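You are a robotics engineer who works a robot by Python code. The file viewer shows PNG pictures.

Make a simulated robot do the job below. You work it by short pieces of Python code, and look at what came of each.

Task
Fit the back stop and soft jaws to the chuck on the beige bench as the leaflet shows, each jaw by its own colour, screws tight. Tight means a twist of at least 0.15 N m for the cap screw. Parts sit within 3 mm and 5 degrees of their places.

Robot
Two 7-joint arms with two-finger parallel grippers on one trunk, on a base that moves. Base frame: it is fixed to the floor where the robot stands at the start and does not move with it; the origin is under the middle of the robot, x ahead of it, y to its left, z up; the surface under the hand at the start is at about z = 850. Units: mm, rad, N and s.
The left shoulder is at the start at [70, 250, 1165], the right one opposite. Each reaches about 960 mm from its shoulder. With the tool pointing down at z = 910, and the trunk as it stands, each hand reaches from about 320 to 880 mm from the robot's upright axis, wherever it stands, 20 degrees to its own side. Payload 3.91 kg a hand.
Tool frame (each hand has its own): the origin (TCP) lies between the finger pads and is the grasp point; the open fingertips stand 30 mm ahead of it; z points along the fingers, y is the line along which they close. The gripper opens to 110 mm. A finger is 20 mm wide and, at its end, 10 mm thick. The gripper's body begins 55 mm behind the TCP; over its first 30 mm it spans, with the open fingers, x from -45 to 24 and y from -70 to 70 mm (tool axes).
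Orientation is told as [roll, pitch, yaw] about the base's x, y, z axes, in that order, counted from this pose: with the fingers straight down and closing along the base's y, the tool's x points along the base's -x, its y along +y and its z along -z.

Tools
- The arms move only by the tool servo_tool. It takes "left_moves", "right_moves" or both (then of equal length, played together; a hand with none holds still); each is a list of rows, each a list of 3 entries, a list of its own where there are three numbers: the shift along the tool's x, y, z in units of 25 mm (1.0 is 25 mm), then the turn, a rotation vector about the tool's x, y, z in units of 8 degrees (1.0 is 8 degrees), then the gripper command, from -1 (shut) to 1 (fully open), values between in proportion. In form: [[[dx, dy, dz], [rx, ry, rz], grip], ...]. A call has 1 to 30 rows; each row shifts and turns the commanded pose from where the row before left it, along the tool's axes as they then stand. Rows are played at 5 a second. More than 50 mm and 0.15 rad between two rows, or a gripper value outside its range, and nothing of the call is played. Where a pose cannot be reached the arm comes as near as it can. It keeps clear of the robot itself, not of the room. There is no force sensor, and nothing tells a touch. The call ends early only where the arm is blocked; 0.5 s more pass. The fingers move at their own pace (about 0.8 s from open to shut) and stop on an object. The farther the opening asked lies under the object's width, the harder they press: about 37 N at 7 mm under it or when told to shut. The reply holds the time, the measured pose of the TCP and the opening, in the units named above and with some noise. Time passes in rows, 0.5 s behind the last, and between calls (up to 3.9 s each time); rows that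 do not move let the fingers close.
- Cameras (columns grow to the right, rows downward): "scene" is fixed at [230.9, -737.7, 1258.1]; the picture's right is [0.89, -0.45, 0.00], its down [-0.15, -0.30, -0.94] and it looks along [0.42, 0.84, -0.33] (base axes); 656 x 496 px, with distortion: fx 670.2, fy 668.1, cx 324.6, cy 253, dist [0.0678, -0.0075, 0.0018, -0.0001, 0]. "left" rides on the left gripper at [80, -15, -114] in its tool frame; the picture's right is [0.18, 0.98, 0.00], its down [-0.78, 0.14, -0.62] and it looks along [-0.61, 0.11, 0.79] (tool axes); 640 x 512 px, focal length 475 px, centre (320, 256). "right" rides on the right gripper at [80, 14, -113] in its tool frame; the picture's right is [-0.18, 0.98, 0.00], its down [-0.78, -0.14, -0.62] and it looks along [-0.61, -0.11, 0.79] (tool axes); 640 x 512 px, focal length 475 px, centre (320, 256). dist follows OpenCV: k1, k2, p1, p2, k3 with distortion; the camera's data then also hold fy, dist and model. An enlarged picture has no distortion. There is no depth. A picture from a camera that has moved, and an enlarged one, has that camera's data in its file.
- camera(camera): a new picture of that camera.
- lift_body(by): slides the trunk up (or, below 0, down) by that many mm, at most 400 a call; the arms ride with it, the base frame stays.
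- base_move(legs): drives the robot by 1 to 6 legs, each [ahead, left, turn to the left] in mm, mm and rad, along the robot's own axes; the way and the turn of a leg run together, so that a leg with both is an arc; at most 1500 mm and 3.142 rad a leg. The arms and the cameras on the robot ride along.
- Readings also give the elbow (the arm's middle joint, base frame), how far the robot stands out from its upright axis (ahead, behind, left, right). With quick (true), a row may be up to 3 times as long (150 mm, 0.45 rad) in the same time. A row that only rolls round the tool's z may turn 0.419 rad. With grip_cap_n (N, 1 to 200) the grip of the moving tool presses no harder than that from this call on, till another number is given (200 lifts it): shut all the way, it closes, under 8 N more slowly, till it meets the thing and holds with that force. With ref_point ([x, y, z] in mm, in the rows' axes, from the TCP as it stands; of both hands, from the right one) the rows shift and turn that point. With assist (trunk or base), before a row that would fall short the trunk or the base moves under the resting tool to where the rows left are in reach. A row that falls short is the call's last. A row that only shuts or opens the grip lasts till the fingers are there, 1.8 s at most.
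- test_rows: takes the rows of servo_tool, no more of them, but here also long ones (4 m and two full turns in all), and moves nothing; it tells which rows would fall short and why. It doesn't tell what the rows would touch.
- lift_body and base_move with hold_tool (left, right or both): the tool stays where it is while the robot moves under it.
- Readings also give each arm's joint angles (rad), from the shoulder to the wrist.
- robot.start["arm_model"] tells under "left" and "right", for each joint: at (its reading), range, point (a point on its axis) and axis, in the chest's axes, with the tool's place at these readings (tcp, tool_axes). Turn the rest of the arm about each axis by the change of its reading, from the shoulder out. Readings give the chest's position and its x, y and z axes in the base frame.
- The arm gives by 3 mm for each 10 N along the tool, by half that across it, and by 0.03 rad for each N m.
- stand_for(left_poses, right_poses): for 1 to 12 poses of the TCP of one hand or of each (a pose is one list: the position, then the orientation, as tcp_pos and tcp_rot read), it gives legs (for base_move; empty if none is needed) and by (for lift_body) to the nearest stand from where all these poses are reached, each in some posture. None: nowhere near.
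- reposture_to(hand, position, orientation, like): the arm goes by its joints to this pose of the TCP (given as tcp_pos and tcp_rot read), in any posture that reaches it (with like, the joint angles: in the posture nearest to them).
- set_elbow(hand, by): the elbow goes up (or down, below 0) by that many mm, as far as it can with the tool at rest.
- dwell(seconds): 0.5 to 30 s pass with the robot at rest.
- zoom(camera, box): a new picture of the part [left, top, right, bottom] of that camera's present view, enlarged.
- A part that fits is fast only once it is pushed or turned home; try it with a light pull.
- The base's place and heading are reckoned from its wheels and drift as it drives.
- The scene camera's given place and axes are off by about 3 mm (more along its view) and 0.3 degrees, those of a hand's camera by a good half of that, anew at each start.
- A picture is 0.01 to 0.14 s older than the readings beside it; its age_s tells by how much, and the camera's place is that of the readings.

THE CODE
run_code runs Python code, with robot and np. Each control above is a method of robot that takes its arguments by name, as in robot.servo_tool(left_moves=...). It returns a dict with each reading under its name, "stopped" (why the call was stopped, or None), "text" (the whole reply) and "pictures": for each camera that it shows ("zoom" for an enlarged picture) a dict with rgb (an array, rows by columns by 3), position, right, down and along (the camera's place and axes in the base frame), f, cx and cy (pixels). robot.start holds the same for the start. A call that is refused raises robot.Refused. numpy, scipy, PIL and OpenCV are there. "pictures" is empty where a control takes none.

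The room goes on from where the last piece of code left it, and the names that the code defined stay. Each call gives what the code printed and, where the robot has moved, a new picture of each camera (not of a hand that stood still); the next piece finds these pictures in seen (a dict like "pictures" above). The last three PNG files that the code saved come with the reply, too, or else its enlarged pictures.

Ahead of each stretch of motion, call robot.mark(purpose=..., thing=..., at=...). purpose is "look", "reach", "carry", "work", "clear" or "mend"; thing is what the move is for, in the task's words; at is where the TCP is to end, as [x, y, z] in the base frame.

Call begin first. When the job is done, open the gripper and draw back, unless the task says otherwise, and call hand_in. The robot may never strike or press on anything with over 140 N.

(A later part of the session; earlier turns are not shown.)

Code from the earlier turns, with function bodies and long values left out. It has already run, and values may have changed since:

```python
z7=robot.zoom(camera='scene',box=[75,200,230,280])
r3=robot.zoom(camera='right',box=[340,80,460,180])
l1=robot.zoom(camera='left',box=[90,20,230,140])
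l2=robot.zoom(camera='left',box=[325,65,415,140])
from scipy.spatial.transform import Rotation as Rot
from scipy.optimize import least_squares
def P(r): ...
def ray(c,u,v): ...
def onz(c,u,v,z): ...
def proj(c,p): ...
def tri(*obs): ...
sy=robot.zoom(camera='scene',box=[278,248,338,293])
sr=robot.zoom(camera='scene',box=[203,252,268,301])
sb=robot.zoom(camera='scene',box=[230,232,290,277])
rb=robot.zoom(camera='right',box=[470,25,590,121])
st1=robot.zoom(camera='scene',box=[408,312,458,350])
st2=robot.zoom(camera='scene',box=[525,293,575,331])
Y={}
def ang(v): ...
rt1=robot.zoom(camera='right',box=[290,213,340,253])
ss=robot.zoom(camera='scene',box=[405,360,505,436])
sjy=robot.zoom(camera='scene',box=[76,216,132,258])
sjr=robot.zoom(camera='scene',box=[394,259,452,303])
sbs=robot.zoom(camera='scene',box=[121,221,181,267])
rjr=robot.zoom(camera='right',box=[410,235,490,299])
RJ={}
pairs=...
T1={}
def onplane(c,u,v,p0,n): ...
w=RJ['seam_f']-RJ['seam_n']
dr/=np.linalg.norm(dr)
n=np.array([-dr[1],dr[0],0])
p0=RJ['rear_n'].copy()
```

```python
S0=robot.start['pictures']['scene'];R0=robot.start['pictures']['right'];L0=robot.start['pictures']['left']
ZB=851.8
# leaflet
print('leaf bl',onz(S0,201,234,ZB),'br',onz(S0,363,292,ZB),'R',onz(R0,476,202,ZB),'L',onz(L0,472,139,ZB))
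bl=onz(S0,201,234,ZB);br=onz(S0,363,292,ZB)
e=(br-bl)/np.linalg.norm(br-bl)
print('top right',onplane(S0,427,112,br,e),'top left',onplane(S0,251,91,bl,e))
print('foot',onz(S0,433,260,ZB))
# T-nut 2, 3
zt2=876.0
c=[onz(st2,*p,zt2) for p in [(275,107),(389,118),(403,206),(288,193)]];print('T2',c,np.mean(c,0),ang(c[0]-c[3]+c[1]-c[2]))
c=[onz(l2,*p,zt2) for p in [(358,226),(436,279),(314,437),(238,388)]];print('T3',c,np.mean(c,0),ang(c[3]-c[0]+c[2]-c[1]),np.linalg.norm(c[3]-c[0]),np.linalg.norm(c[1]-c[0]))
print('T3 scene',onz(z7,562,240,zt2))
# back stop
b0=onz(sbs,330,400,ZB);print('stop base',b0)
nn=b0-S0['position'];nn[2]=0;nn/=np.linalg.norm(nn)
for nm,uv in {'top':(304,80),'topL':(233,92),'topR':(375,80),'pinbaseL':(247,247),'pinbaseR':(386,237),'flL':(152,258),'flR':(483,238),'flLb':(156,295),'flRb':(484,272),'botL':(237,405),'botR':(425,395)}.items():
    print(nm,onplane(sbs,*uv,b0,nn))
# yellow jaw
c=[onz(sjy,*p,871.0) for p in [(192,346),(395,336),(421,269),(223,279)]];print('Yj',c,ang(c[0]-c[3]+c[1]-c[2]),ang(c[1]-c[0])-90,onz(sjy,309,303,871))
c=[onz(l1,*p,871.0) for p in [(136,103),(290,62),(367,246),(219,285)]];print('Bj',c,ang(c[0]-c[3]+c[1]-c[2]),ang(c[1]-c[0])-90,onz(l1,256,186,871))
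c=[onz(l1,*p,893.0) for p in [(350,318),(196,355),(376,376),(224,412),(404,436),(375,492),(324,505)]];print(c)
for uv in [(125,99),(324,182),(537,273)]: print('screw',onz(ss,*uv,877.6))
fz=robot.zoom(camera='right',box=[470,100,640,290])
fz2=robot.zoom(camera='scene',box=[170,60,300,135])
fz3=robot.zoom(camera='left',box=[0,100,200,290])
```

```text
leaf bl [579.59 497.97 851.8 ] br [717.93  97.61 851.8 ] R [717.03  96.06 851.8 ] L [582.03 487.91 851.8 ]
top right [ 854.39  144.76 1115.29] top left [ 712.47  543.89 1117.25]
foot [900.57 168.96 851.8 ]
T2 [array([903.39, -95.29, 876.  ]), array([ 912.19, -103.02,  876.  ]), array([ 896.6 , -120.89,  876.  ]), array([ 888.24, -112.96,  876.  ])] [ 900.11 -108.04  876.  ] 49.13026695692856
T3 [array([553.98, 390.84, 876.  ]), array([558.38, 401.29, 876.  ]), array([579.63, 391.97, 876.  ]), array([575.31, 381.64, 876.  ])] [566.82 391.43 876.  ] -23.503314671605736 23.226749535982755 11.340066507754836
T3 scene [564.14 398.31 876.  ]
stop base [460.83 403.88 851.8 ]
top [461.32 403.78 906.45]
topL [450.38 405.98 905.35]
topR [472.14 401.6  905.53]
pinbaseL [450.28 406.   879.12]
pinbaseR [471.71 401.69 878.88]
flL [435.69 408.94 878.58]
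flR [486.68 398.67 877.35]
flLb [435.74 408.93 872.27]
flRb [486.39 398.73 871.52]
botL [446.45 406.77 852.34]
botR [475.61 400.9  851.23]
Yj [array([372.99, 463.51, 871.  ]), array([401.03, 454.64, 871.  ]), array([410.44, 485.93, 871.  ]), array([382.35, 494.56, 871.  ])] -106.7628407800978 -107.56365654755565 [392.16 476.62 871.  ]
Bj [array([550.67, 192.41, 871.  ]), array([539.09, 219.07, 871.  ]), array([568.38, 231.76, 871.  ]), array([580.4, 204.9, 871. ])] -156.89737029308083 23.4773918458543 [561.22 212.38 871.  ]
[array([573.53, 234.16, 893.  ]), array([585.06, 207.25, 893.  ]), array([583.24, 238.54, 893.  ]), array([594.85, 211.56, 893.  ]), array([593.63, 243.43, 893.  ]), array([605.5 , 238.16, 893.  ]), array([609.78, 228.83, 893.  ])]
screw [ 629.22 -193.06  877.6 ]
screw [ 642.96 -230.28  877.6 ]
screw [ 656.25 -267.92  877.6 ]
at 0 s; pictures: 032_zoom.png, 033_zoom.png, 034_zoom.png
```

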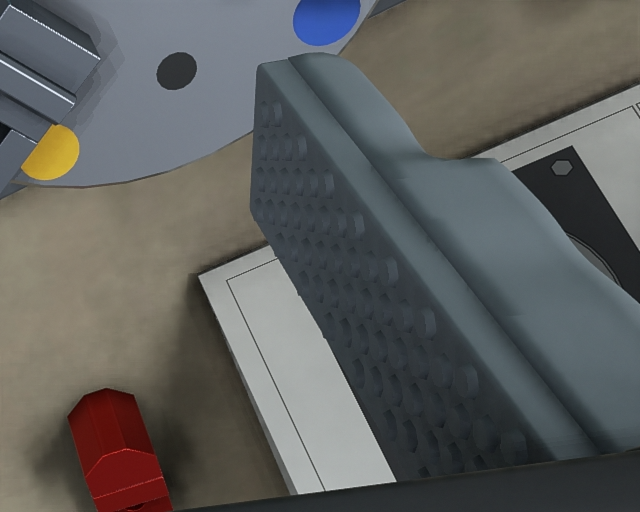

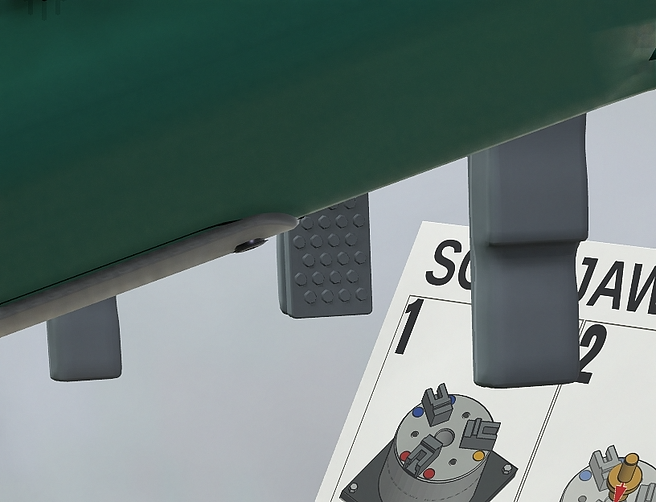

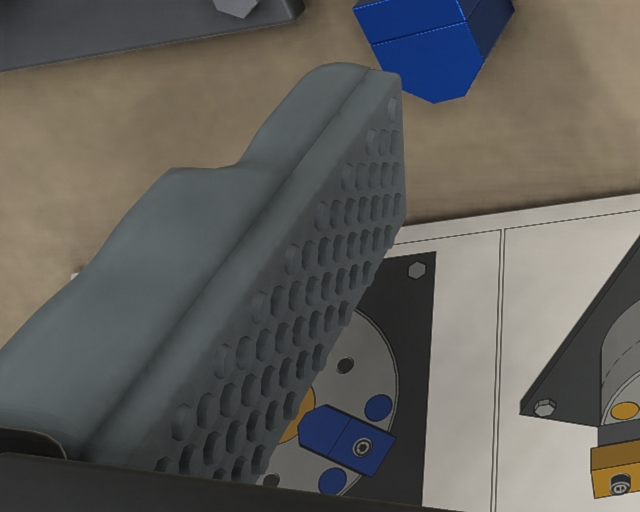

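```python
RD=np.diag([-1.,1,-1])
def Rof(rpy): return Rot.from_euler('xyz',rpy).as_matrix()@RD
def rpy_of(R): return Rot.from_matrix(R@RD.T).as_euler('xyz')
st=robot.start
def toolcam(c,pos,rot):
    c=dict(P(c));R=Rof(rot)
    c['position']=R.T@(np.array(c['position'])-np.array(pos))
    for k in('right','down','along'): c[k]=R.T@np.array(c[k])
    return c
tc=toolcam(fz,st['right_tcp_pos'],st['right_tcp_rot'])
print({a:b for a,b in tc.items() if a!='rgb'})
for uv in [(258,64),(289,57),(335,54),(355,65),(400,120),(428,157),(495,159),(560,225),(640,300)]:
    print(uv,onplane(tc,*uv,np.array([10,0,0]),np.array([1.,0,0])))
print(onplane(tc,251,213,np.array([-10,0,0]),np.array([1.,0,0])))
tc=toolcam(fz3,st['left_tcp_pos'],st['left_tcp_rot'])
print({a:b for a,b in tc.items() if a!='rgb'})
for uv in [(401,75),(368,68),(330,63),(308,74),(265,120),(238,164),(170,168),(80,270),(0,350)]:
    print(uv,onplane(tc,*uv,np.array([10,0,0]),np.array([1.,0,0])))
print(onplane(tc,405,222,np.array([-10,0,0]),np.array([1.,0,0])))
# master jaw heights from side face (yellow near side)
d=np.array([np.cos(np.radians(-40)),np.sin(np.radians(-40)),0]);n=np.array([-d[1],d[0],0]);p0=Y['tin_near']
C=np.array([541.1,49.1,933.3])
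for nm,uv in {'tin':(81,195),'bin':(84,330),'ten_in':(177,200),'ten_out':(255,207),'ten_top':(215,173),'mid':(319,214),'lip_b':(321,277),'floor':(321,340),'out_top':(525,232),'out_lip':(525,293),'out_floor':(523,356),'out_bot':(523,368)}.items():
    p=onplane(sy,*uv,p0,n);print(nm,round((p-C)@d,2),round(p[2],2))
# T nut
d=T1['a']-T1['b'];d[2]=0;d/=np.linalg.norm(d);p0=T1['b']
for nm,uv in {'tl':(352,196),'tr':(443,171),'neck_bl':(340,349),'neck_br':(432,326),'head_tl':(311,372),'head_tr':(461,333),'head_bl':(305,424),'head_br':(455,384)}.items():
    p=onplane(st1,*uv,p0,d);print(nm,p)
```

```text
{'position': array([  79.03,   14.  , -110.27]), 'right': array([-0.18,  0.98, -0.  ]), 'down': array([-0.77, -0.14, -0.62]), 'along': array([-0.61, -0.11,  0.79]), 'f': 1280.5, 'cx': -222.3, 'cy': 420.4, 'age_s': 0.137}
(258, 64) [10.   59.11 34.33]
(289, 57) [10.   62.81 34.81]
(335, 54) [10.   67.66 33.59]
(355, 65) [10.   68.66 29.94]
(400, 120) [10.   68.29 15.53]
(428, 157) [10.   67.88  7.09]
(495, 159) [10.   73.31  4.72]
(560, 225) [10.   73.38 -8.39]
(640, 300) [ 10.    73.88 -21.01]
[-10.    59.16  34.13]
{'position': array([  79.44,  -13.41, -113.45]), 'right': array([0.18, 0.98, 0.  ]), 'down': array([-0.77,  0.14, -0.62]), 'along': array([-0.61,  0.11,  0.79]), 'f': 1280.5, 'cx': 862.3, 'cy': 420.4, 'age_s': 0.11}
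(401, 75) [ 10.   -56.05  29.93]
(368, 68) [ 10.   -59.94  30.32]
(330, 63) [ 10.   -64.17  29.98]
(308, 74) [ 10.   -65.43  26.27]
(265, 120) [ 10.   -65.79  13.93]
(238, 164) [ 10.   -64.89   4.01]
(170, 168) [ 10.   -70.32   1.23]
(80, 270) [ 10.   -70.01 -17.87]
(0, 350) [ 10.   -70.43 -30.11]
[-10.   -56.38  30.05]
tin 29.49 950.47
bin 29.51 933.12
ten_in 41.41 950.86
ten_out 51.04 950.81
ten_top 46.16 954.7
mid 58.9 950.6
lip_b 59.08 942.6
floor 59.01 934.53
out_top 84.02 950.51
out_lip 84.02 942.8
out_floor 83.78 934.75
out_bot 83.79 933.22
tl [714.62 -94.72 875.7 ]
tr [725.84 -94.38 875.87]
neck_bl [714.27 -94.74 858.97]
neck_br [725.7  -94.39 858.78]
head_tl [710.81 -94.84 857.26]
head_tr [729.45 -94.27 857.11]
head_bl [710.44 -94.85 851.59]
head_br [729.11 -94.28 851.49]
at 0 s; pictures: none, as the robot has not moved
```

```python
for i in range(4):
    for cam in('right','left'):
        r=robot.camera(camera=cam)
        if i==0: print(r['text'],r.keys())
        c=r['pictures'][cam]
        print(cam,r.get('time'),r.get(cam+'_tcp_pos'),r.get(cam+'_tcp_rot'),c['position'],np.round(c['along'],4).tolist())
print(robot.test_rows(right_moves=[[[-8,-2,8],[0,0,0],1]])['text'])
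```

```text
taken dict_keys(['stopped', 'text', 'taken', 'pictures'])
right None None None [ 420.1  -21.4 1294.9] [0.6051, -0.1112, -0.7884]
taken dict_keys(['stopped', 'text', 'taken', 'pictures'])
left None None None [ 432.6  325.1 1246.5] [0.6043, 0.1081, -0.7893]
right None None None [ 420.1  -21.4 1294.9] [0.6051, -0.1112, -0.7884]
left None None None [ 432.6  325.1 1246.5] [0.6043, 0.1081, -0.7893]
right None None None [ 420.1  -21.4 1294.9] [0.6051, -0.1112, -0.7884]
left None None None [ 432.6  325.1 1246.5] [0.6043, 0.1081, -0.7893]
right None None None [ 420.1  -21.4 1294.9] [0.6051, -0.1112, -0.7884]
left None None None [ 432.6  325.1 1246.5] [0.6043, 0.1081, -0.7893]
every row is in reach
at 0 s; pictures: scene
```

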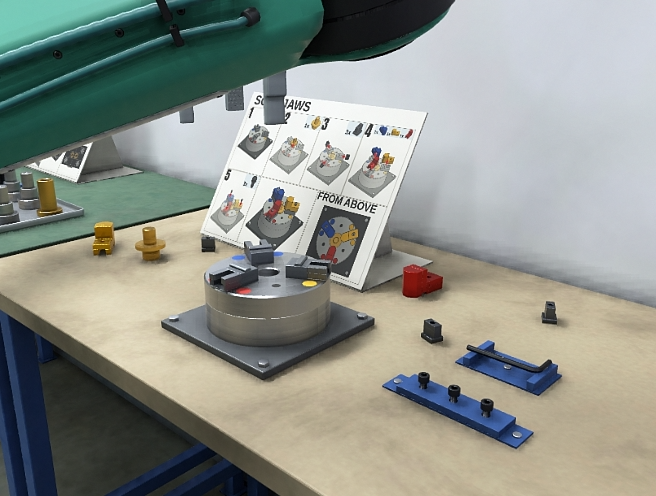

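```python
fRa=robot.zoom(camera='right',box=[70,170,220,290])
fRb=robot.zoom(camera='right',box=[480,110,630,230])
```

```text
at 0 s; pictures: 045_zoom.png, 046_zoom.png
```

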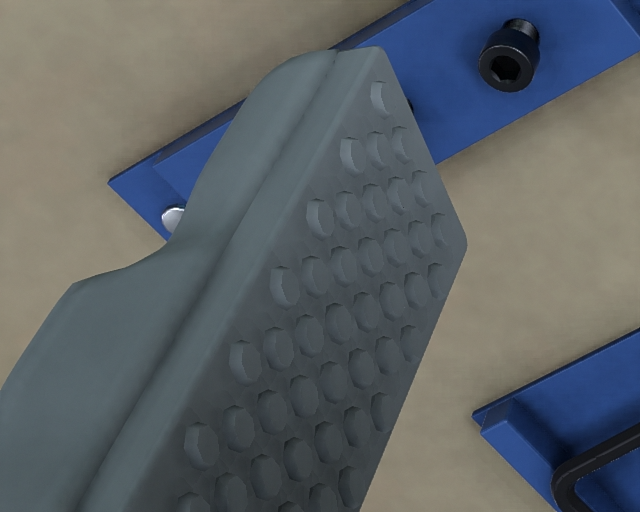

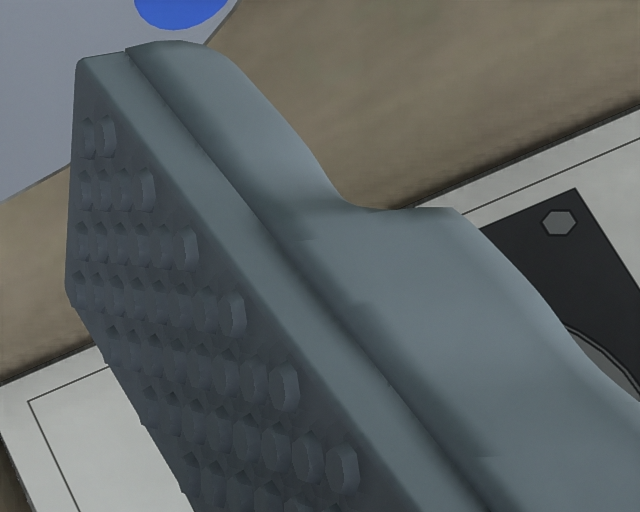

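```python
fLa=robot.zoom(camera='left',box=[20,112,170,232])
fLb=robot.zoom(camera='left',box=[440,172,590,292])
fS=robot.zoom(camera='scene',box=[215,80,295,130])
```

```text
at 0 s; pictures: 047_zoom.png, 048_zoom.png, 049_zoom.png
```

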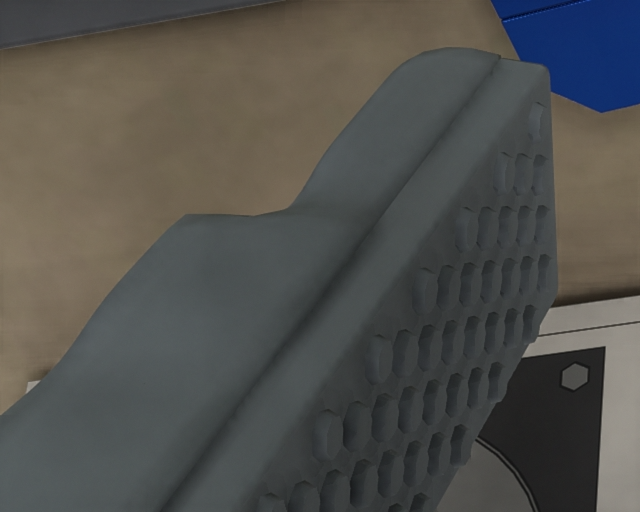

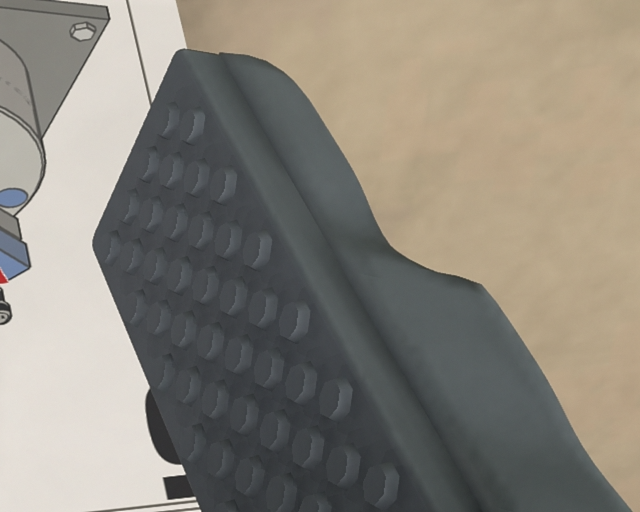

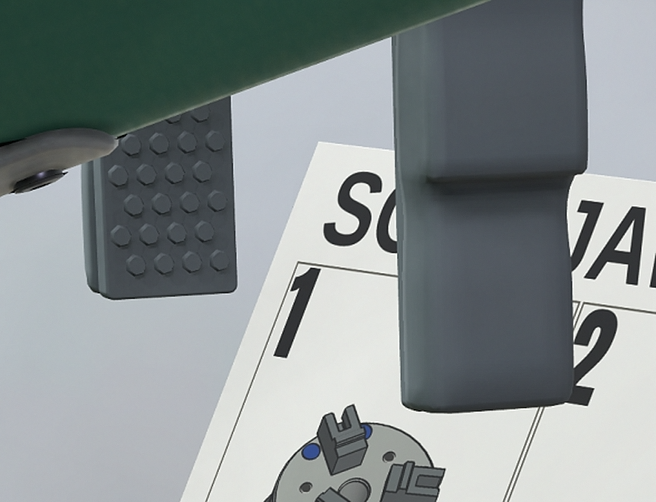

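```python
def nomcam(h):
    s=1 if h=='left' else -1
    # exact axes from start picture, start tool orientation taken as straight down
    c=robot.start['pictures'][h]
    return {k:RD.T@np.array(c[k]) for k in('right','down','along')}
for h in('left','right'): print(h,{k:np.round(v,4).tolist() for k,v in nomcam(h).items()})
NOMP={'left':np.array([80,-15,-114.]),'right':np.array([80,14,-113.])}
obs={'right':[(fRa,(383,44),(10,-1)),(fRa,(469,243),(-10,-1)),(fRb,(78,57),(10,1)),(fRb,(64,290),(-10,1))],
     'left':[(fLa,(549,63),(10,-1)),(fLa,(558,296),(-10,-1)),(fLb,(180,46),(10,1)),(fLb,(91,246),(-10,1))]}
for h in obs:
  for hg in(55,55.5,56):
    def res(x):
        out=[]
        for z,uv,(xx,sg) in obs[h]:
            c=dict(P(z));c.update(nomcam(h));c['position']=NOMP[h]+x[:3]
            out+=list(proj(c,[xx*x[3],sg*hg,30])-uv)
        return out
    s=least_squares(res,[0,0,0,1.]);print(h,hg,s.x,s.fun)
print('scene finger',onplane(fS,104,299,np.array([0,-35.7+55,0]),np.array([0,1.,0])),onplane(fS,238,292,np.array([0,-35.7+55,0]),np.array([0,1.,0])))
print(tri((fS,104,299),(fRb,78,57)),tri((fS,238,292),(fRb,64,290)))
```

```text
left {'right': [0.1778, 0.984, 0.0013], 'down': [-0.7766, 0.1411, -0.614], 'along': [-0.6043, 0.1081, 0.7893]}
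right {'right': [-0.1786, 0.9839, 0.0018], 'down': [-0.7759, -0.1398, -0.6152], 'along': [-0.6051, -0.1112, 0.7884]}
right 55 [-3.81 -2.31  2.68  0.96] [-0.87 -1.2   0.57 -0.95 -0.87  1.3   1.28  0.67]
right 55.5 [-3.12 -2.2   1.4   0.97] [-0.87 -1.2   0.57 -0.95 -0.87  1.3   1.28  0.67]
right 56 [-2.43 -2.1   0.13  0.97] [-0.87 -1.2   0.57 -0.95 -0.87  1.3   1.28  0.67]
left 55 [-2.31  2.33  2.2   0.98] [-0.58  0.83  0.38  0.63 -0.13 -0.99  0.4  -0.57]
left 55.5 [-1.6   2.22  0.91  0.99] [-0.58  0.83  0.38  0.63 -0.13 -0.99  0.4  -0.57]
left 56 [-0.89  2.1  -0.38  1.  ] [-0.58  0.83  0.38  0.63 -0.13 -0.99  0.4  -0.57]
scene finger [ 485.72   19.3  1153.7 ] [ 505.79   19.3  1153.5 ]
(array([ 486.98,   22.39, 1153.34]), [0.22, 0.22]) (array([ 506.8 ,   22.27, 1153.06]), [0.08, 0.08])
at 0 s; pictures: none, as the robot has not moved
```

```python
for uv in [(0,293),(140,395),(278,495)]: print('edge',onz(S0,*uv,ZB))
print('leg foot/ frame', onz(S0,20,330,800))
def pose(p,yaw): return [float(p[0]),float(p[1]),float(p[2]),0,0,float(np.radians(yaw))]
print(robot.stand_for(right_poses=[pose((900,-108,898),49),pose((900,-108,990),49)])['text'])
print(robot.stand_for(left_poses=[pose((461,404,915),0),pose((400,500,905),73),pose((543,47,985),0)],right_poses=[pose((900,-108,898),49),pose((900,-108,990),49),pose((450,15,985),20),pose((790,60,905),90)])['text'])
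AM=robot.start['arm_model']
def fk(h,q):
    m=AM[h];R=np.eye(3);t=np.zeros(3);pts=[]
    for i in range(7):
        a=np.array(m['axis'][i]);a/=np.linalg.norm(a);p=np.array(m['point'][i])
        pts.append(R@p+t)
        Ri=Rot.from_rotvec(a*(q[i]-m['at'][i])).as_matrix()
        t=R@(p-Ri@p)+t;R=R@Ri
    return R@np.array(m['tcp'])+t,R@np.array(m['tool_axes']).T,pts
def ik(h,p,R,q0,base=(0,0,0),cz=1163.8):
    Rb=Rot.from_euler('z',base[2]).as_matrix();o=np.array([base[0],base[1],0])+Rb@np.array([8.,1.7,cz])
    pc=Rb.T@(np.array(p)-o);Rc=Rb.T@R
    rg=np.array(AM[h]['range'])
    def res(q):
        a,B,_=fk(h,q)
        return np.r_[a-pc,200*Rot.from_matrix(B@Rc.T).as_rotvec(),0.3*(q-q0)[:6]]
    s=least_squares(res,np.clip(q0,rg[:,0]+1e-4,rg[:,1]-1e-4),bounds=(rg[:,0],rg[:,1]))
    return s.x,np.linalg.norm(s.fun[:6]),Rb@fk(h,s.x)[2][3]+o
def Ry(yaw): return Rof([0,0,np.radians(yaw)])
```

```text
edge [219.06 347.83 851.8 ]
edge [343.92 -48.88 851.8 ]
edge [ 417.45 -274.04  851.8 ]
leg foot/ frame [237.51 312.52 800.  ]
legs: [[225.0, 75.0, 0.0]]
by: 0.0
legs: [[150.0, 0.0, 0.0], [0.0, 0.0, 0.262]]
by: 0.0
at 0 s; pictures: scene
```

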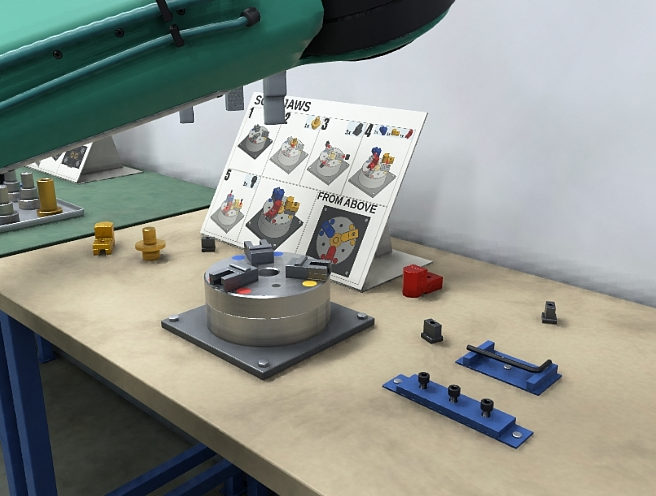

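```python
qR=np.array(robot.start['right_joint angles']);qL=np.array(robot.start['left_joint angles'])
def chain(h,lst,base,q0,cz=1163.8):
    q=q0.copy();pp=None
    for nm,p,yaw in lst:
        if pp is None: pp=(np.array(robot.start[h+'_tcp_pos']),0)
        n=max(2,int(abs(yaw-pp[1])/40)+1)
        for t in np.linspace(0,1,n+1)[1:]:
            q,e,el=ik(h,pp[0]+(np.array(p)-pp[0])*t,Ry(pp[1]+(yaw-pp[1])*t),q,base,cz)
        pp=(np.array(p),yaw)
        print('  ',nm,q,round(e,1),el.round(0))
RL=[('T1',(720,-83,899),1.5-90+0),('redslot',(450,16,983),20),('T2',(900,-108,899),49),('T2up',(900,-108,1000),49),('yslot',(615,-13,983),-40),('redjaw',(790,60,905),-77),('screw',(656,-268,900),0)]
for base in [(0,0,0.31),(0,0,0.5),(30,-60,0.31),(50,-100,0.31)]:
    print(base);chain('right',RL,base,qR)
zz=robot.zoom(camera='scene',box=[0,290,280,496])
```

```text
(0, 0, 0.31)
   T1 [ 1.52  0.79 -1.69  1.49 -1.6   1.42 -0.58] 0.0 [ 510. -383. 1146.]
   redslot [ 1.64  0.69 -1.63  2.21 -1.53  1.53 -1.67] 0.0 [ 524. -347. 1187.]
   T2 [ 1.61  0.58 -1.93  1.   -1.57  1.2  -3.  ] 74.1 [ 537. -303. 1173.]
   T2up [ 1.71  0.6  -1.81  1.02 -1.57  1.37 -3.  ] 77.1 [ 532. -314. 1206.]
   yslot [ 1.73  0.75 -1.76  1.8  -1.47  1.46 -1.1 ] 0.0 [ 514. -367. 1210.]
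   redjaw [ 1.56  0.35 -1.77  0.95 -1.46  1.4  -0.9 ] 0.0 [ 547. -213. 1156.]
   screw [ 1.62  1.24 -1.83  1.77 -1.6   1.36 -2.3 ] 0.0 [ 400. -525. 1167.]
(0, 0, 0.5)
   T1 [ 1.52  1.1  -1.7   1.66 -1.61  1.4  -0.53] 0.0 [ 526. -392. 1151.]
   redslot [ 1.65  0.95 -1.63  2.36 -1.53  1.54 -1.59] 0.0 [ 553. -340. 1183.]
   T2 [ 1.65  0.87 -1.95  1.15 -1.57  1.23 -3.  ] 61.6 [ 563. -312. 1179.]
   T2up [ 1.75  0.9  -1.84  1.16 -1.57  1.42 -3.  ] 64.8 [ 557. -323. 1206.]
   yslot [ 1.78  1.04 -1.81  1.96 -1.49  1.48 -1.04] 0.0 [ 535. -373. 1205.]
   redjaw [ 1.59  0.68 -1.81  1.21 -1.47  1.37 -0.78] 0.0 [ 581. -237. 1167.]
   screw [ 1.64  1.56 -1.84  1.89 -1.63  1.38 -2.31] 0.0 [ 397. -523. 1160.]
(30, -60, 0.31)
   T1 [ 1.52  0.7  -1.69  1.54 -1.6   1.42 -0.44] 0.0 [ 553. -409. 1146.]
   redslot [ 1.64  0.51 -1.62  2.16 -1.52  1.52 -1.53] 0.0 [ 572. -334. 1190.]
   T2 [ 1.58  0.51 -1.84  1.   -1.57  1.27 -3.  ] 55.3 [ 572. -336. 1162.]
   T2up [ 1.67  0.53 -1.72  1.02 -1.57  1.45 -3.  ] 57.2 [ 569. -346. 1197.]
   yslot [ 1.67  0.62 -1.69  1.8  -1.5   1.5  -0.96] 0.0 [ 562. -379. 1198.]
   redjaw [ 1.53  0.26 -1.71  0.95 -1.52  1.43 -0.8 ] 0.0 [ 574. -237. 1146.]
   screw [ 1.57  1.18 -1.77  1.89 -1.63  1.38 -2.12] 0.0 [ 450. -568. 1160.]
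(50, -100, 0.31)
   T1 [ 1.52  0.63 -1.7   1.55 -1.61  1.42 -0.36] 0.0 [ 582. -422. 1146.]
   redslot [ 1.64  0.38 -1.62  2.1  -1.52  1.52 -1.46] 0.0 [ 596. -324. 1191.]
   T2 [ 1.56  0.46 -1.79  0.99 -1.57  1.32 -3.  ] 43.6 [ 595. -355. 1155.]
   T2up [ 1.65  0.48 -1.67  1.01 -1.57  1.49 -3.  ] 44.8 [ 593. -363. 1191.]
   yslot [ 1.64  0.53 -1.65  1.78 -1.51  1.52 -0.89] 0.0 [ 590. -382. 1190.]
   redjaw [ 1.51  0.19 -1.68  0.93 -1.55  1.45 -0.75] 0.0 [ 590. -249. 1140.]
   screw [ 1.54  1.12 -1.74  1.94 -1.65  1.4  -2.  ] 0.0 [ 486. -591. 1155.]
at 0 s; pictures: 053_zoom.png
```

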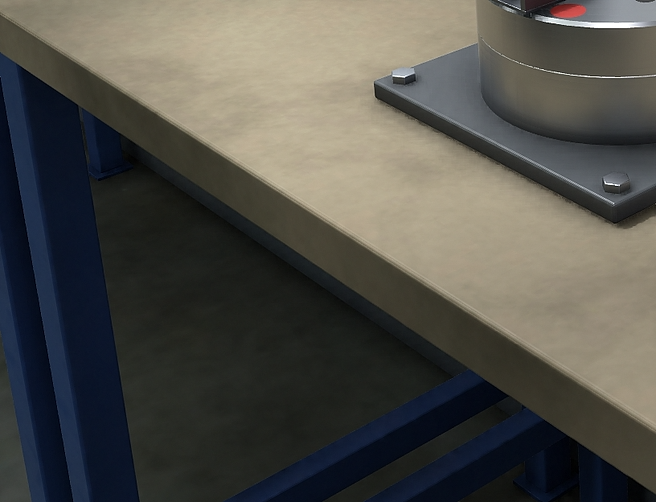

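```python
RL=[('T1',(720,-83,899),-88.5),('redslot out',(450,16,983),20),('redslot in',(450,16,983),-160),('T2',(900,-108,899),-131),('T2up',(900,-108,1000),-131),('yslot in',(615,-13,983),-40),('redjaw',(790,60,905),-77),('red place',(505,36,1005),-250),('screw',(656,-268,900),0),('scr red',(473,24,1005),20),('scr y',(597,2,1005),-40),('scr b',(554,121,1005),-100)]
LL=[('stop',(461,404,915),0),('bore',(541,49,985),-20),('T3',(566,392,899),-23.5),('bslot out',(558,147,983),-100),('bslot in',(558,147,983),80),('yjaw',(400,500,905),73),('yplace',(573,22,1005),140),('bjaw',(587,224,905),23),('bplace',(548,90,1005),-100)]
for base in [(0,0,0.31),(45,0,0.31),(60,-30,0.31)]:
    print(base);chain('right',RL,base,qR)
chain('left',LL,(45,0,0.31),qL)
```

```text
(0, 0, 0.31)
   T1 [ 1.52  0.79 -1.69  1.49 -1.6   1.42 -0.58] 0.0 [ 510. -383. 1146.]
   redslot out [ 1.64  0.69 -1.63  2.21 -1.53  1.53 -1.67] 0.0 [ 524. -347. 1187.]
   redslot in [ 1.64  0.69 -1.63  2.21 -1.53  1.53  1.48] 0.0 [ 524. -347. 1187.]
   T2 [ 1.48  0.34 -1.63  0.35 -1.52  1.46 -0.53] 0.0 [ 545. -206. 1129.]
   T2up [ 1.61  0.37 -1.63  0.41 -1.52  1.59 -0.5 ] 0.0 [ 546. -218. 1180.]
   yslot in [ 1.62  0.76 -1.62  1.8  -1.53  1.55 -1.09] 0.0 [ 515. -370. 1180.]
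   redjaw [ 1.5   0.36 -1.64  0.95 -1.57  1.46 -0.9 ] 0.0 [ 546. -215. 1137.]
   red place [ 1.66  0.66 -1.59  2.04 -1.49  1.57  2.91] 0.0 [ 528. -334. 1193.]
   screw [ 1.51  1.25 -1.69  1.77 -1.63  1.4  -2.3 ] 0.0 [ 398. -526. 1153.]
   scr red [ 1.67  0.68 -1.59  2.14 -1.48  1.57 -1.73] 0.0 [ 524. -343. 1195.]
   scr y [ 1.66  0.73 -1.61  1.83 -1.5   1.58 -1.03] 0.0 [ 519. -360. 1192.]
   scr b [ 1.65  0.44 -1.6   1.73 -1.49  1.57  0.2 ] 0.0 [ 544. -249. 1195.]
(45, 0, 0.31)
   T1 [ 1.51  0.85 -1.69  1.66 -1.62  1.42 -0.47] 0.0 [ 544. -404. 1147.]
   redslot out [ 1.64  0.66 -1.62  2.31 -1.53  1.53 -1.53] 0.0 [ 573. -333. 1187.]
   redslot in [ 1.64  0.66 -1.62  2.31 -1.53  1.53  1.61] 0.0 [ 573. -333. 1187.]
   T2 [ 1.49  0.56 -1.65  0.83 -1.54  1.44 -0.27] 0.0 [ 583. -294. 1136.]
   T2up [ 1.63  0.57 -1.63  0.86 -1.52  1.59 -0.26] 0.0 [ 582. -299. 1184.]
   yslot in [ 1.63  0.78 -1.62  1.94 -1.53  1.55 -0.98] 0.0 [ 556. -379. 1181.]
   redjaw [ 1.51  0.44 -1.65  1.18 -1.58  1.45 -0.75] 0.0 [ 590. -248. 1140.]
   red place [ 1.92  0.61 -1.87  2.15 -1.37  1.34  3.  ] 0.0 [ 561. -321. 1276.]
   screw [ 1.85  1.3  -2.11  1.92 -1.59  1.3  -2.22] 0.0 [ 425. -540. 1189.]
   scr red [ 1.92  0.63 -1.86  2.24 -1.39  1.34 -1.62] 0.0 [ 559. -327. 1276.]
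   scr y [ 1.91  0.71 -1.91  1.96 -1.37  1.38 -0.94] 0.0 [ 552. -359. 1263.]
   scr b [ 1.87  0.41 -1.84  1.85 -1.34  1.36  0.29] 0.0 [ 577. -241. 1269.]
(60, -30, 0.31)
   T1 [ 1.51  0.8  -1.69  1.68 -1.63  1.42 -0.4 ] 0.0 [ 568. -416. 1146.]
   redslot out [ 1.64  0.56 -1.61  2.28 -1.53  1.53 -1.45] 0.0 [ 598. -323. 1188.]
   redslot in [ 1.64  0.56 -1.61  2.28 -1.53  1.53  1.69] 0.0 [ 598. -323. 1188.]
   T2 [ 1.49  0.54 -1.65  0.9  -1.55  1.44 -0.19] 0.0 [ 599. -319. 1137.]
   T2up [ 1.63  0.56 -1.63  0.92 -1.52  1.58 -0.18] 0.0 [ 598. -323. 1184.]
   yslot in [ 1.63  0.71 -1.62  1.94 -1.53  1.55 -0.91] 0.0 [ 582. -382. 1181.]
   redjaw [ 1.51  0.39 -1.65  1.18 -1.58  1.45 -0.7 ] 0.0 [ 606. -258. 1139.]
   red place [ 2.13  0.44 -2.09  2.12 -1.24  1.11  3.  ] 0.0 [ 556. -296. 1352.]
   screw [ 2.16  1.15 -2.52  1.98 -1.5   1.12 -2.13] 0.0 [ 462. -541. 1248.]
   scr red [ 2.14  0.45 -2.07  2.22 -1.26  1.11 -1.62] 0.0 [ 554. -300. 1354.]
   scr y [ 2.11  0.55 -2.16  1.96 -1.22  1.17 -0.94] 0.0 [ 556. -339. 1335.]
   scr b [ 2.04  0.27 -2.05  1.82 -1.17  1.16  0.27] 0.0 [ 568. -222. 1335.]
   stop [ 1.19  0.94 -1.27  2.    1.37 -1.65  0.71] 0.0 [ 168.  630. 1079.]
   bore [ 1.39  0.07 -1.36  1.68  1.41 -1.79  0.91] 0.0 [ 413.  388. 1099.]
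   T3 [ 1.24  0.71 -1.31  1.66  1.33 -1.64  0.2 ] 0.0 [ 251.  587. 1069.]
   bslot out [ 1.38  0.27 -1.33  1.72  1.42 -1.78 -0.64] 0.0 [ 378.  462. 1099.]
   bslot in [ 1.38  0.27 -1.33  1.73  1.42 -1.78  2.5 ] 0.0 [ 378.  462. 1099.]
   yjaw [ 1.17  1.22 -1.3   2.04  1.41 -1.54  1.76] 0.0 [  65.  657. 1110.]
   yplace [ 2.39 -0.37 -2.46  1.51  2.86 -0.85  3.  ] 11.0 [ 336.  192. 1424.]
   bjaw [ 2.12  0.03 -2.57  1.64  2.35 -0.73  1.04] 0.0 [ 372.  367. 1361.]
   bplace [ 2.3  -0.09 -2.32  1.7   2.43 -0.88 -0.89] 0.0 [ 345.  304. 1419.]
at 0 s; pictures: none, as the robot has not moved
```

```python
LOG=[]
def show(r):
    print('t',r['time'],'stopped',r['stopped'])
    for h in('left','right'): print(h,r[h+'_tcp_pos'],r[h+'_tcp_rot'],'gap',r[h+'_finger_gap'],'q',r[h+'_joint angles'],'el',r[h+'_elbow'])
    print('base',r['robot x, y, heading'],'trunk',r['trunk travel left (down, up)'],'chest',r['chest position'])
robot.mark(purpose='reach',thing='back stop',at=[461,404,920])
r=robot.base_move(legs=[[45,-12,0.31]])
print(r['text']);LOG.append(r)
for h in('left','right'):
    if h in r['pictures']: print(h,{a:b for a,b in r['pictures'][h].items() if a!='rgb'})
```

```text
time: 1.7
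left_tcp_pos: [426.1, 478.7, 1132.1]
left_tcp_rot: [-0.005, 0.0, 0.321]
left_finger_gap: 110.1
left_joint angles: [1.522, 1.045, -1.066, 1.925, 1.717, -2.011, 0.906]
left_elbow: [131.3, 644.6, 1161.2]
right_tcp_pos: [531.2, 118.3, 1183.7]
right_tcp_rot: [-0.006, 0.002, 0.317]
right_finger_gap: 109.9
right_joint angles: [1.92, 0.41, -1.433, 1.768, -1.197, 1.77, -1.724]
right_elbow: [571.2, -244.2, 1293.4]
trunk travel left (down, up): [-600.0, 340.0]
robot x, y, heading: [46.7, -6.0, 0.323]
stands out: [569.0, 290.0, 672.0, 457.0]
chest position: [51.0, -1.2, 1163.9]
chest axes: [[0.9495, 0.3136, -0.004], [-0.3136, 0.9495, -0.0014], [0.0034, 0.0026, 1.0]]
at 2 s; pictures: scene, right, left
```

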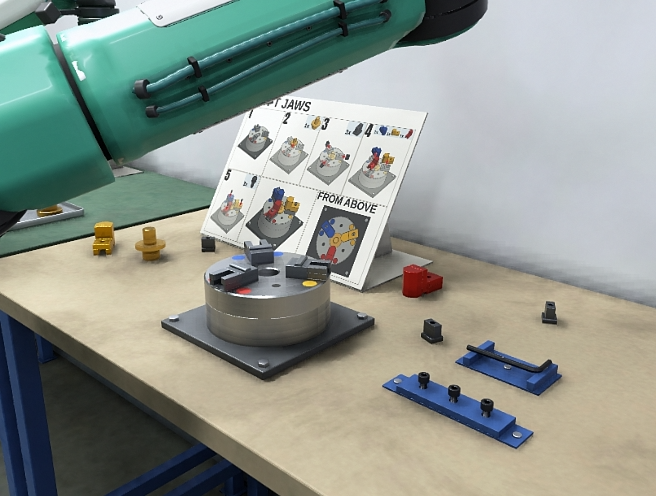

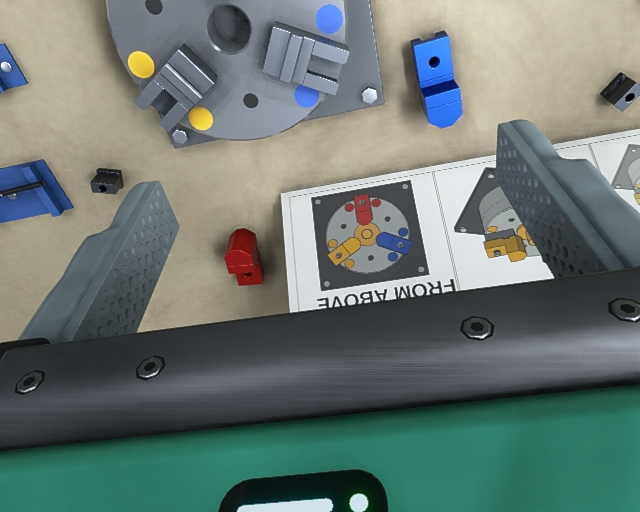

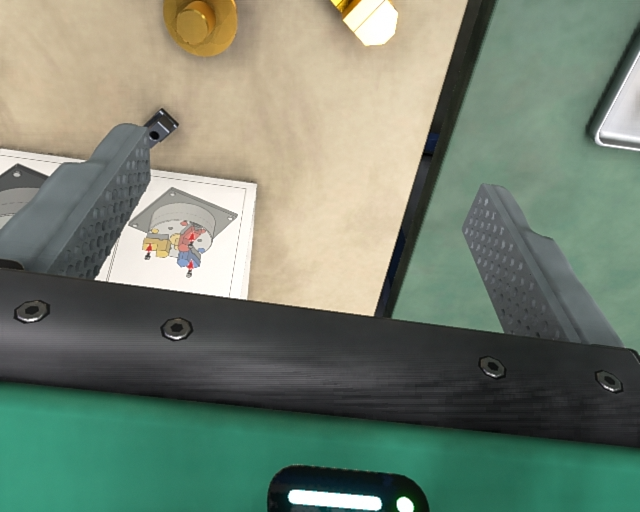

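```python
R1=seen['right'];L1=seen['left']
for h in('left','right'): print(h,{a:(np.round(b,4).tolist()) for a,b in seen[h].items() if a!='rgb'})
a1=robot.zoom(camera='right',box=[120,0,360,160])
a2=robot.zoom(camera='right',box=[305,178,435,292])
a3=robot.zoom(camera='left',box=[130,0,280,150])
```

```text
left {'position': [354.7, 440.5, 1247.3], 'right': [-0.4789, 0.8779, -0.0024], 'down': [0.6925, 0.3794, 0.6135], 'along': [0.5394, 0.2922, -0.7897], 'f': 475.2, 'cx': 320.0, 'cy': 256.0, 'age_s': 0.115}
right {'position': [450.9, 106.7, 1296.3], 'right': [-0.1403, 0.9901, -0.0037], 'down': [0.7815, 0.113, 0.6137], 'along': [0.608, 0.0832, -0.7896], 'f': 475.2, 'cx': 320.0, 'cy': 256.0, 'age_s': 0.108}
at 2 s; pictures: 056_zoom.png, 057_zoom.png, 058_zoom.png
```

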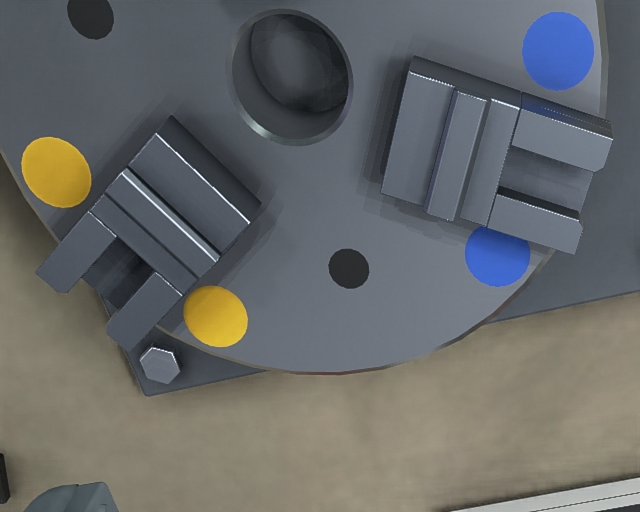

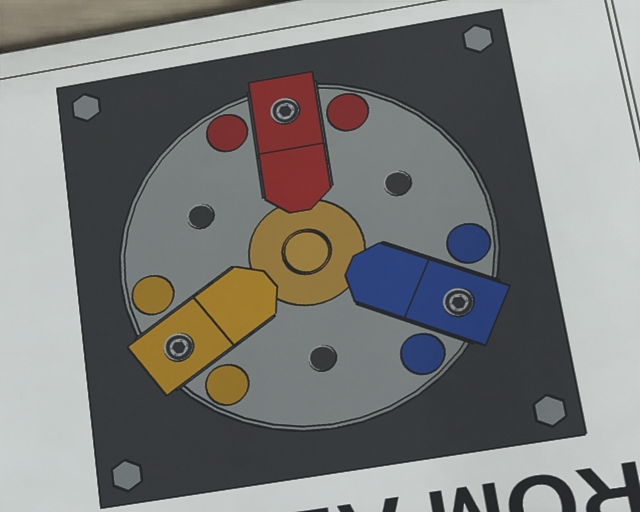

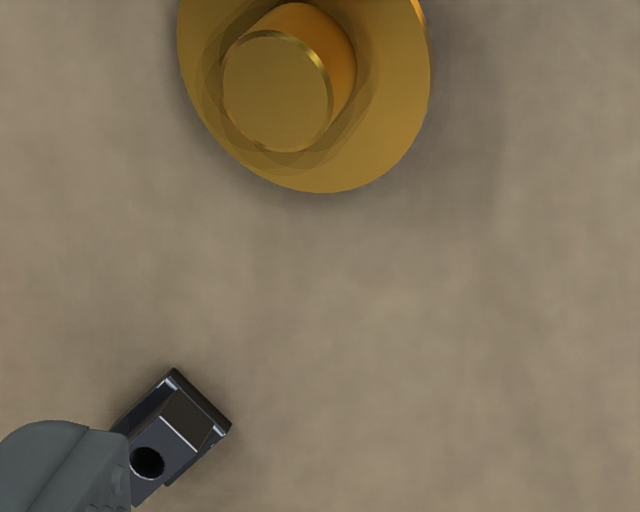

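```python
a4=robot.zoom(camera='right',box=[375,25,505,135])
a5=robot.zoom(camera='right',box=[200,220,290,292])
a6=robot.zoom(camera='right',box=[255,10,365,110])
```

```text
at 2 s; pictures: 059_zoom.png, 060_zoom.png, 061_zoom.png
```

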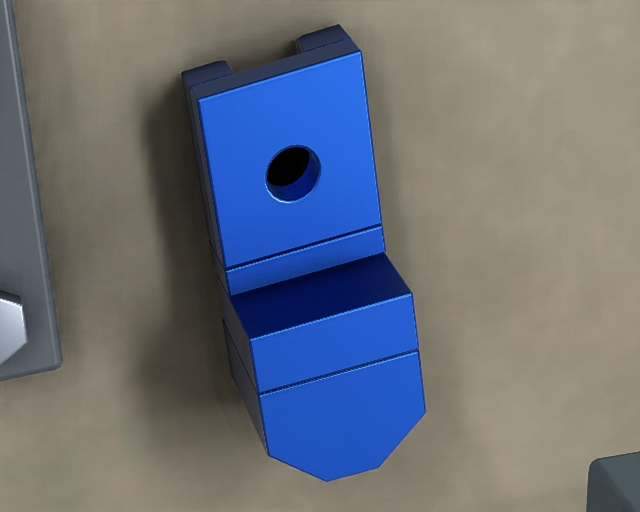

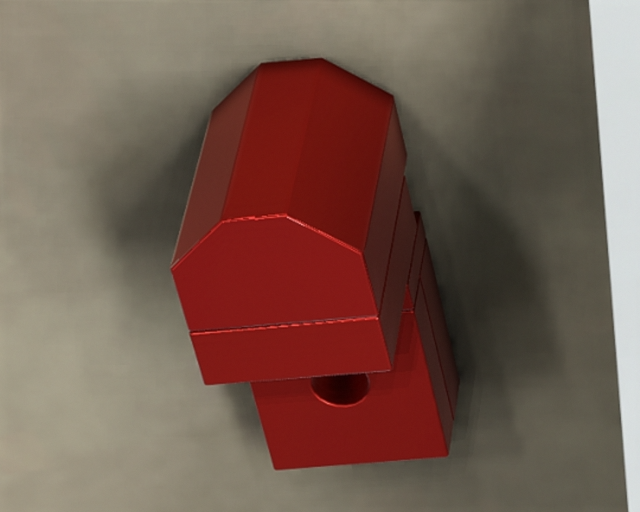

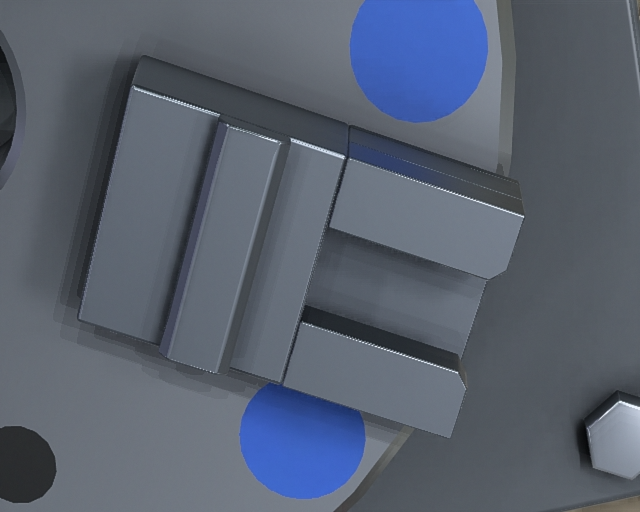

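```python
DEL={'left':np.array([-1.2,2.2,0.3]),'right':np.array([-2.6,-2.1,0.5])}
CAX={}
for h in('left','right'):
    Ms=[]
    for c,rot in((robot.start['pictures'][h],robot.start[h+'_tcp_rot']),(seen[h],LOG[0][h+'_tcp_rot'])):
        Ms.append(Rof(rot).T@np.array([c['right'],c['down'],c['along']]).T)
    CAX[h]=Rot.from_matrix(np.array(Ms)).mean().as_matrix();print(h,np.round(CAX[h].T,4).tolist())
def camR(c): return np.array([c['right'],c['down'],c['along']]).T
def fix(c,h):
    c=dict(P(c));Rt=camR(c)@CAX[h].T
    c['position']=np.array(c['position'])+Rt@DEL[h];return c
def tcp_cam(c,h):
    c=P(c);Rt=camR(c)@CAX[h].T
    return np.array(c['position'])-Rt@NOMP[h],Rt
ANG={'Y':-120,'B':0,'R':120}
def mj(m,j,key,sg):
    rin,rmid,rout,hw,H,sw,ch=m
    r,t,z={'tin':(rin,hw,H),'bin':(rin,hw,0),'mid':(rmid,hw,H),'out':(rout,hw,H),'slot':(rmid,sw,H),'so':(rout-ch,sw,H)}[key]
    a=np.radians(ANG[j]);return np.array([r*np.cos(a)-sg*t*np.sin(a),r*np.sin(a)+sg*t*np.cos(a),z])
# sg=+1: counter-clockwise side
OBS=[('s',sy,'Y',[('tin',-1,81,195),('tin',1,155,108),('bin',-1,84,330),('mid',-1,319,214),('mid',1,381,127),('out',-1,525,232),('out',1,582,143),('slot',-1,341,188),('slot',1,365,151)]),
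('s',sr,'R',[('tin',1,554,167),('bin',1,558,293),('tin',-1,394,108),('mid',1,379,226),('mid',-1,221,165),('out',1,222,280),('out',-1,61,216),('slot',1,331,207),('slot',-1,265,182)]),
('s',sb,'B',[('tin',1,231,239),('tin',-1,477,216),('bin',1,236,368),('bin',-1,480,344),('out',1,153,104),('out',-1,388,84)]),
('r0',fix(r3,'right'),'Y',[('tin',-1,352,112),('tin',1,523,213),('bin',-1,335,69),('mid',-1,236,278),('mid',1,404,374),('out',-1,145,409),('out',1,311,499),('slot',-1,286,308),('slot',1,356,349)]),
('r0',fix(rb,'right'),'B',[('tin',1,142,148),('tin',-1,92,386),('mid',1,368,146),('mid',-1,308,387),('out',1,563,145),('out',-1,491,386),('slot',1,353,219),('slot',-1,326,320),('so',1,529,218),('so',-1,498,320),('bin',1,106,111)]),
('r1',fix(a6,'right'),'B',[('tin',1,133,86),('tin',-1,78,319),('mid',1,347,157),('mid',-1,283,386),('out',1,524,215),('out',-1,450,437),('slot',1,331,228),('slot',-1,301,322),('so',1,489,279),('so',-1,458,369),('bin',1,143,56)]),
('r1',fix(a1,'right'),'Y',[('tin',-1,157,133),('tin',1,250,223),('mid',-1,90,211),('mid',1,182,296),('out',-1,37,272),('out',1,128,353),('bin',-1,171,115),('bin',1,261,203)])]
def resid(x):
    m=x[:7];Cc=x[7:10];Rz=Rot.from_euler('z',x[10]).as_matrix();off={'s':x[11:14],'r0':x[14:17],'r1':x[17:20]};out=[]
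    for v,z,j,l in OBS:
        c=dict(P(z));c['position']=np.array(c['position'])+off[v]
        for key,sg,u,vv in l: out+=list((proj(c,Cc+Rz@mj(m,j,key,sg))-(u,vv))/1.5)
    return np.r_[out,x[11:14]/5,x[14:17]/1.5,x[17:20]/2]
s=least_squares(resid,[30,59,84,15.4,17.4,6.5,2,543,47,933,np.radians(80)]+[0]*9)
print(s.x[:7],s.x[7:10],np.degrees(s.x[10]),s.x[11:],np.std(s.fun))
MJ=s.x[:7].copy();CH=s.x[7:10].copy();CHA=np.degrees(s.x[10])
print('stop top',onz(fix(a3,'left'),277,91,906.3),tri((fix(a3,'left'),277,91),(sbs,304,80)))
print('T3',onz(fix(a3,'left'),147,463,876),onz(fix(l2,'left'),337,335,876))
c=fix(a4,'right');pp=[onz(c,*p,871) for p in[(198,98),(361,52),(382,225),(226,268),(293,174)]]+[onz(c,*p,893) for p in[(251,338),(412,293),(260,394),(418,351),(268,456),(426,411),(327,481),(378,467)]]
d=pp[3]-pp[0]+pp[2]-pp[1];d/=np.linalg.norm(d);print(ang(d),pp[4]);n=np.array([-d[1],d[0],0])
print(np.array([[(p-pp[4])@d,(p-pp[4])@n] for p in pp]))
```

```text
left [[0.1776, 0.9841, -0.0009], [-0.7758, 0.1395, -0.6153], [-0.6054, 0.11, 0.7883]]
right [[-0.1765, 0.9843, -0.0016], [-0.7757, -0.1401, -0.6154], [-0.606, -0.1074, 0.7882]]
[30.2  59.59 84.54 15.69 17.44  6.55  1.8 ] [543.47  48.94 931.91] 80.17479666856808 [ 1.73 -2.91 -0.41 -0.83  1.73  0.16  1.2  -2.6  -0.22] 1.0029133385196687
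stop top [459.94 403.21 906.3 ] (array([460.56, 403.15, 906.47]), [0.65, 0.65])
T3 [563.76 399.76 876.  ] [568.02 393.76 876.  ]
24.55504948086147 [558.48 217.82 871.  ]
[[-18.09 -14.59]
 [-17.55  14.64]
 [ 13.89  14.65]
 [ 13.55 -14.6 ]
 [  0.     0.  ]
 [ 19.38 -14.53]
 [ 19.44  14.62]
 [ 30.3  -14.53]
 [ 30.44  14.5 ]
 [ 42.69 -14.9 ]
 [ 42.29  14.7 ]
 [ 50.82  -4.86]
 [ 50.75   4.79]]
at 2 s; pictures: none, as the robot has not moved
```

```python
from scipy.spatial.transform import Slerp
CMD={}
for h in('left','right'):
    p,Rt=tcp_cam(seen[h],h)
    CMD[h]=[(p+np.array(LOG[0][h+'_tcp_pos']))/2,Rot.from_matrix(np.array([Rt,Rof(LOG[0][h+'_tcp_rot'])])).mean().as_matrix(),1.0]
def G(gap): return float(np.clip(gap/55-1,-1,1))
YAW={h:np.degrees(rpy_of(CMD[h][1])[2]) for h in CMD}
def plan(h,wps,v=42.,w=0.14,rb=30.,nmin=1,ease=1.5):
    """wps: (pos, yaw deg (unwrapped), grip[, (roll,pitch) in the yawed frame]); returns list of (pos,R,grip)"""
    p0,R0_,g0=CMD[h];e0=rpy_of(R0_)
    S=[np.r_[p0,np.radians(YAW[h]),e0[0],e0[1],g0]]
    for wp in wps:
        t=wp[3] if len(wp)>3 else (0,0)
        S.append(np.r_[wp[0],np.radians(wp[1]),t[0],t[1],S[-1][6] if wp[2] is None else wp[2]])
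    pts=[S[0]]
    for i in range(1,len(S)-1):
        a,b,c=S[i-1],S[i],S[i+1]
        la=np.linalg.norm(b[:3]-a[:3])+1e-6;lc=np.linalg.norm(c[:3]-b[:3])+1e-6
        A=b+(a-b)*min(rb/la,0.5);Cc=b+(c-b)*min(rb/lc,0.5)
        for t in np.linspace(0,1,12): pts.append((1-t)**2*A+2*t*(1-t)*b+t*t*Cc)
    pts.append(S[-1]);pts=np.array(pts);d=np.diff(pts,axis=0)
    cost=np.maximum(np.linalg.norm(d[:,:3],axis=1)/v,np.linalg.norm(d[:,3:6],axis=1)/w)+1e-6
    s=np.r_[0,np.cumsum(cost)];N=max(nmin,int(np.ceil(s[-1]+(ease if s[-1]>0.5 else 0))))
    k=np.arange(N)+0.5;sp=np.minimum(1,np.minimum(k,N-k)/max(ease,0.5));u=np.cumsum(sp)/sp.sum()*s[-1]
    out=[]
    for x in u:
        q=np.array([np.interp(x,s,pts[:,j]) for j in range(7)])
        out.append((q[:3],Rof([q[4],q[5],q[3]]),float(q[6]),np.degrees(q[3])))
    return out
def torows(h,path):
    p,R,_=CMD[h];rows=[]
    for q,Rq,g,_y in path:
        rows.append([(R.T@(q-p)/25).tolist(),(Rot.from_matrix(R.T@Rq).as_rotvec()/np.radians(8)).tolist(),g]);p,R=q,Rq
    return rows
LAST={}
def play(paths,test=False,quiet=False,**kw):
    N=max(len(p) for p in paths.values())
    paths={h:p+[p[-1]]*(N-len(p)) for h,p in paths.items()}
    if test:
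        return robot.test_rows(**{h+'_moves':torows(h,p)[:30] for h,p in paths.items()})['text']
    nch=int(np.ceil(N/30));step=int(np.ceil(N/nch))
    for i in range(0,N,step):
        r=robot.servo_tool(**{h+'_moves':torows(h,p[i:i+step]) for h,p in paths.items()},**kw)
        for h,p in paths.items():
            e=p[i:i+step][-1];CMD[h]=[e[0].copy(),e[1].copy(),e[2]];YAW[h]=e[3]
        LOG.append(r);r['cmd']={h:[CMD[h][0].copy(),CMD[h][1].copy()] for h in CMD}
        if r['stopped']: print('STOPPED',r['text']);break
    if not quiet: rep(r)
    return r
def rep(r):
    print('t',r['time'],'stopped',r['stopped'],'trunk',r['trunk travel left (down, up)'],'base',r['robot x, y, heading'])
    for h in('left','right'):
        er=Rot.from_matrix(Rof(r[h+'_tcp_rot'])@CMD[h][1].T).as_rotvec()
        print(h,'cmd',CMD[h][0],round(YAW[h],1),'err',np.array(r[h+'_tcp_pos'])-CMD[h][0],np.round(er*1000,0),'gap',r[h+'_finger_gap'],'q',np.array(r[h+'_joint angles']))
pl=plan('left',[((460,403,975),10,G(50))],nmin=8)
pr=plan('right',[((690,-55,1030),-70,G(45)),((722,-81,940),-88.3,G(32))],rb=50)
print(len(pl),len(pr),play({'left':pl,'right':pr},test=True))
robot.mark(purpose='reach',thing='back stop (left hand), T-nut (right hand)',at=[460,403,975])
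r=play({'left':pl,'right':pr})
print(r['text']);print(r['pictures'].keys())
```

```text
8 15 every row is in reach
t 6.3 stopped None trunk [-600.0, 340.0] base [46.7, -6.0, 0.322]
left cmd [460. 403. 975.] 10.0 err [-0.9 -2.9  0.1] [ 3.  4. -2.] gap 50.0 q [ 1.39  0.95 -1.35  2.02  1.5  -1.69  0.91]
right cmd [722. -81. 940.] -88.3 err [-1.3  0.8  1.2] [ 1.  6. -2.] gap 32.0 q [ 1.63  0.85 -1.75  1.67 -1.54  1.44 -0.46]
time: 6.3
left_tcp_pos: [459.1, 400.1, 975.1]
left_tcp_rot: [0.004, 0.003, 0.173]
left_finger_gap: 50.0
left_joint angles: [1.388, 0.949, -1.346, 2.019, 1.504, -1.689, 0.909]
left_elbow: [168.7, 631.4, 1128.2]
right_tcp_pos: [720.7, -80.2, 941.2]
right_tcp_rot: [-0.006, 0.001, -1.543]
right_finger_gap: 32.0
right_joint angles: [1.63, 0.852, -1.745, 1.674, -1.543, 1.435, -0.463]
right_elbow: [544.3, -408.0, 1181.5]
left joints allow a turn about the tool's z of: [3.84, -2.094]
right joints allow a turn about the tool's z of: [3.491, -2.443]
trunk travel left (down, up): [-600.0, 340.0]
robot x, y, heading: [46.7, -6.0, 0.322]
stands out: [678.0, 290.0, 640.0, 616.0]
chest position: [50.2, -1.4, 1168.5]
chest axes: [[0.9497, 0.3131, -0.0038], [-0.3131, 0.9497, 0.0], [0.0036, 0.0012, 1.0]]
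dict_keys([])
at 6 s; pictures: scene, right, left
```

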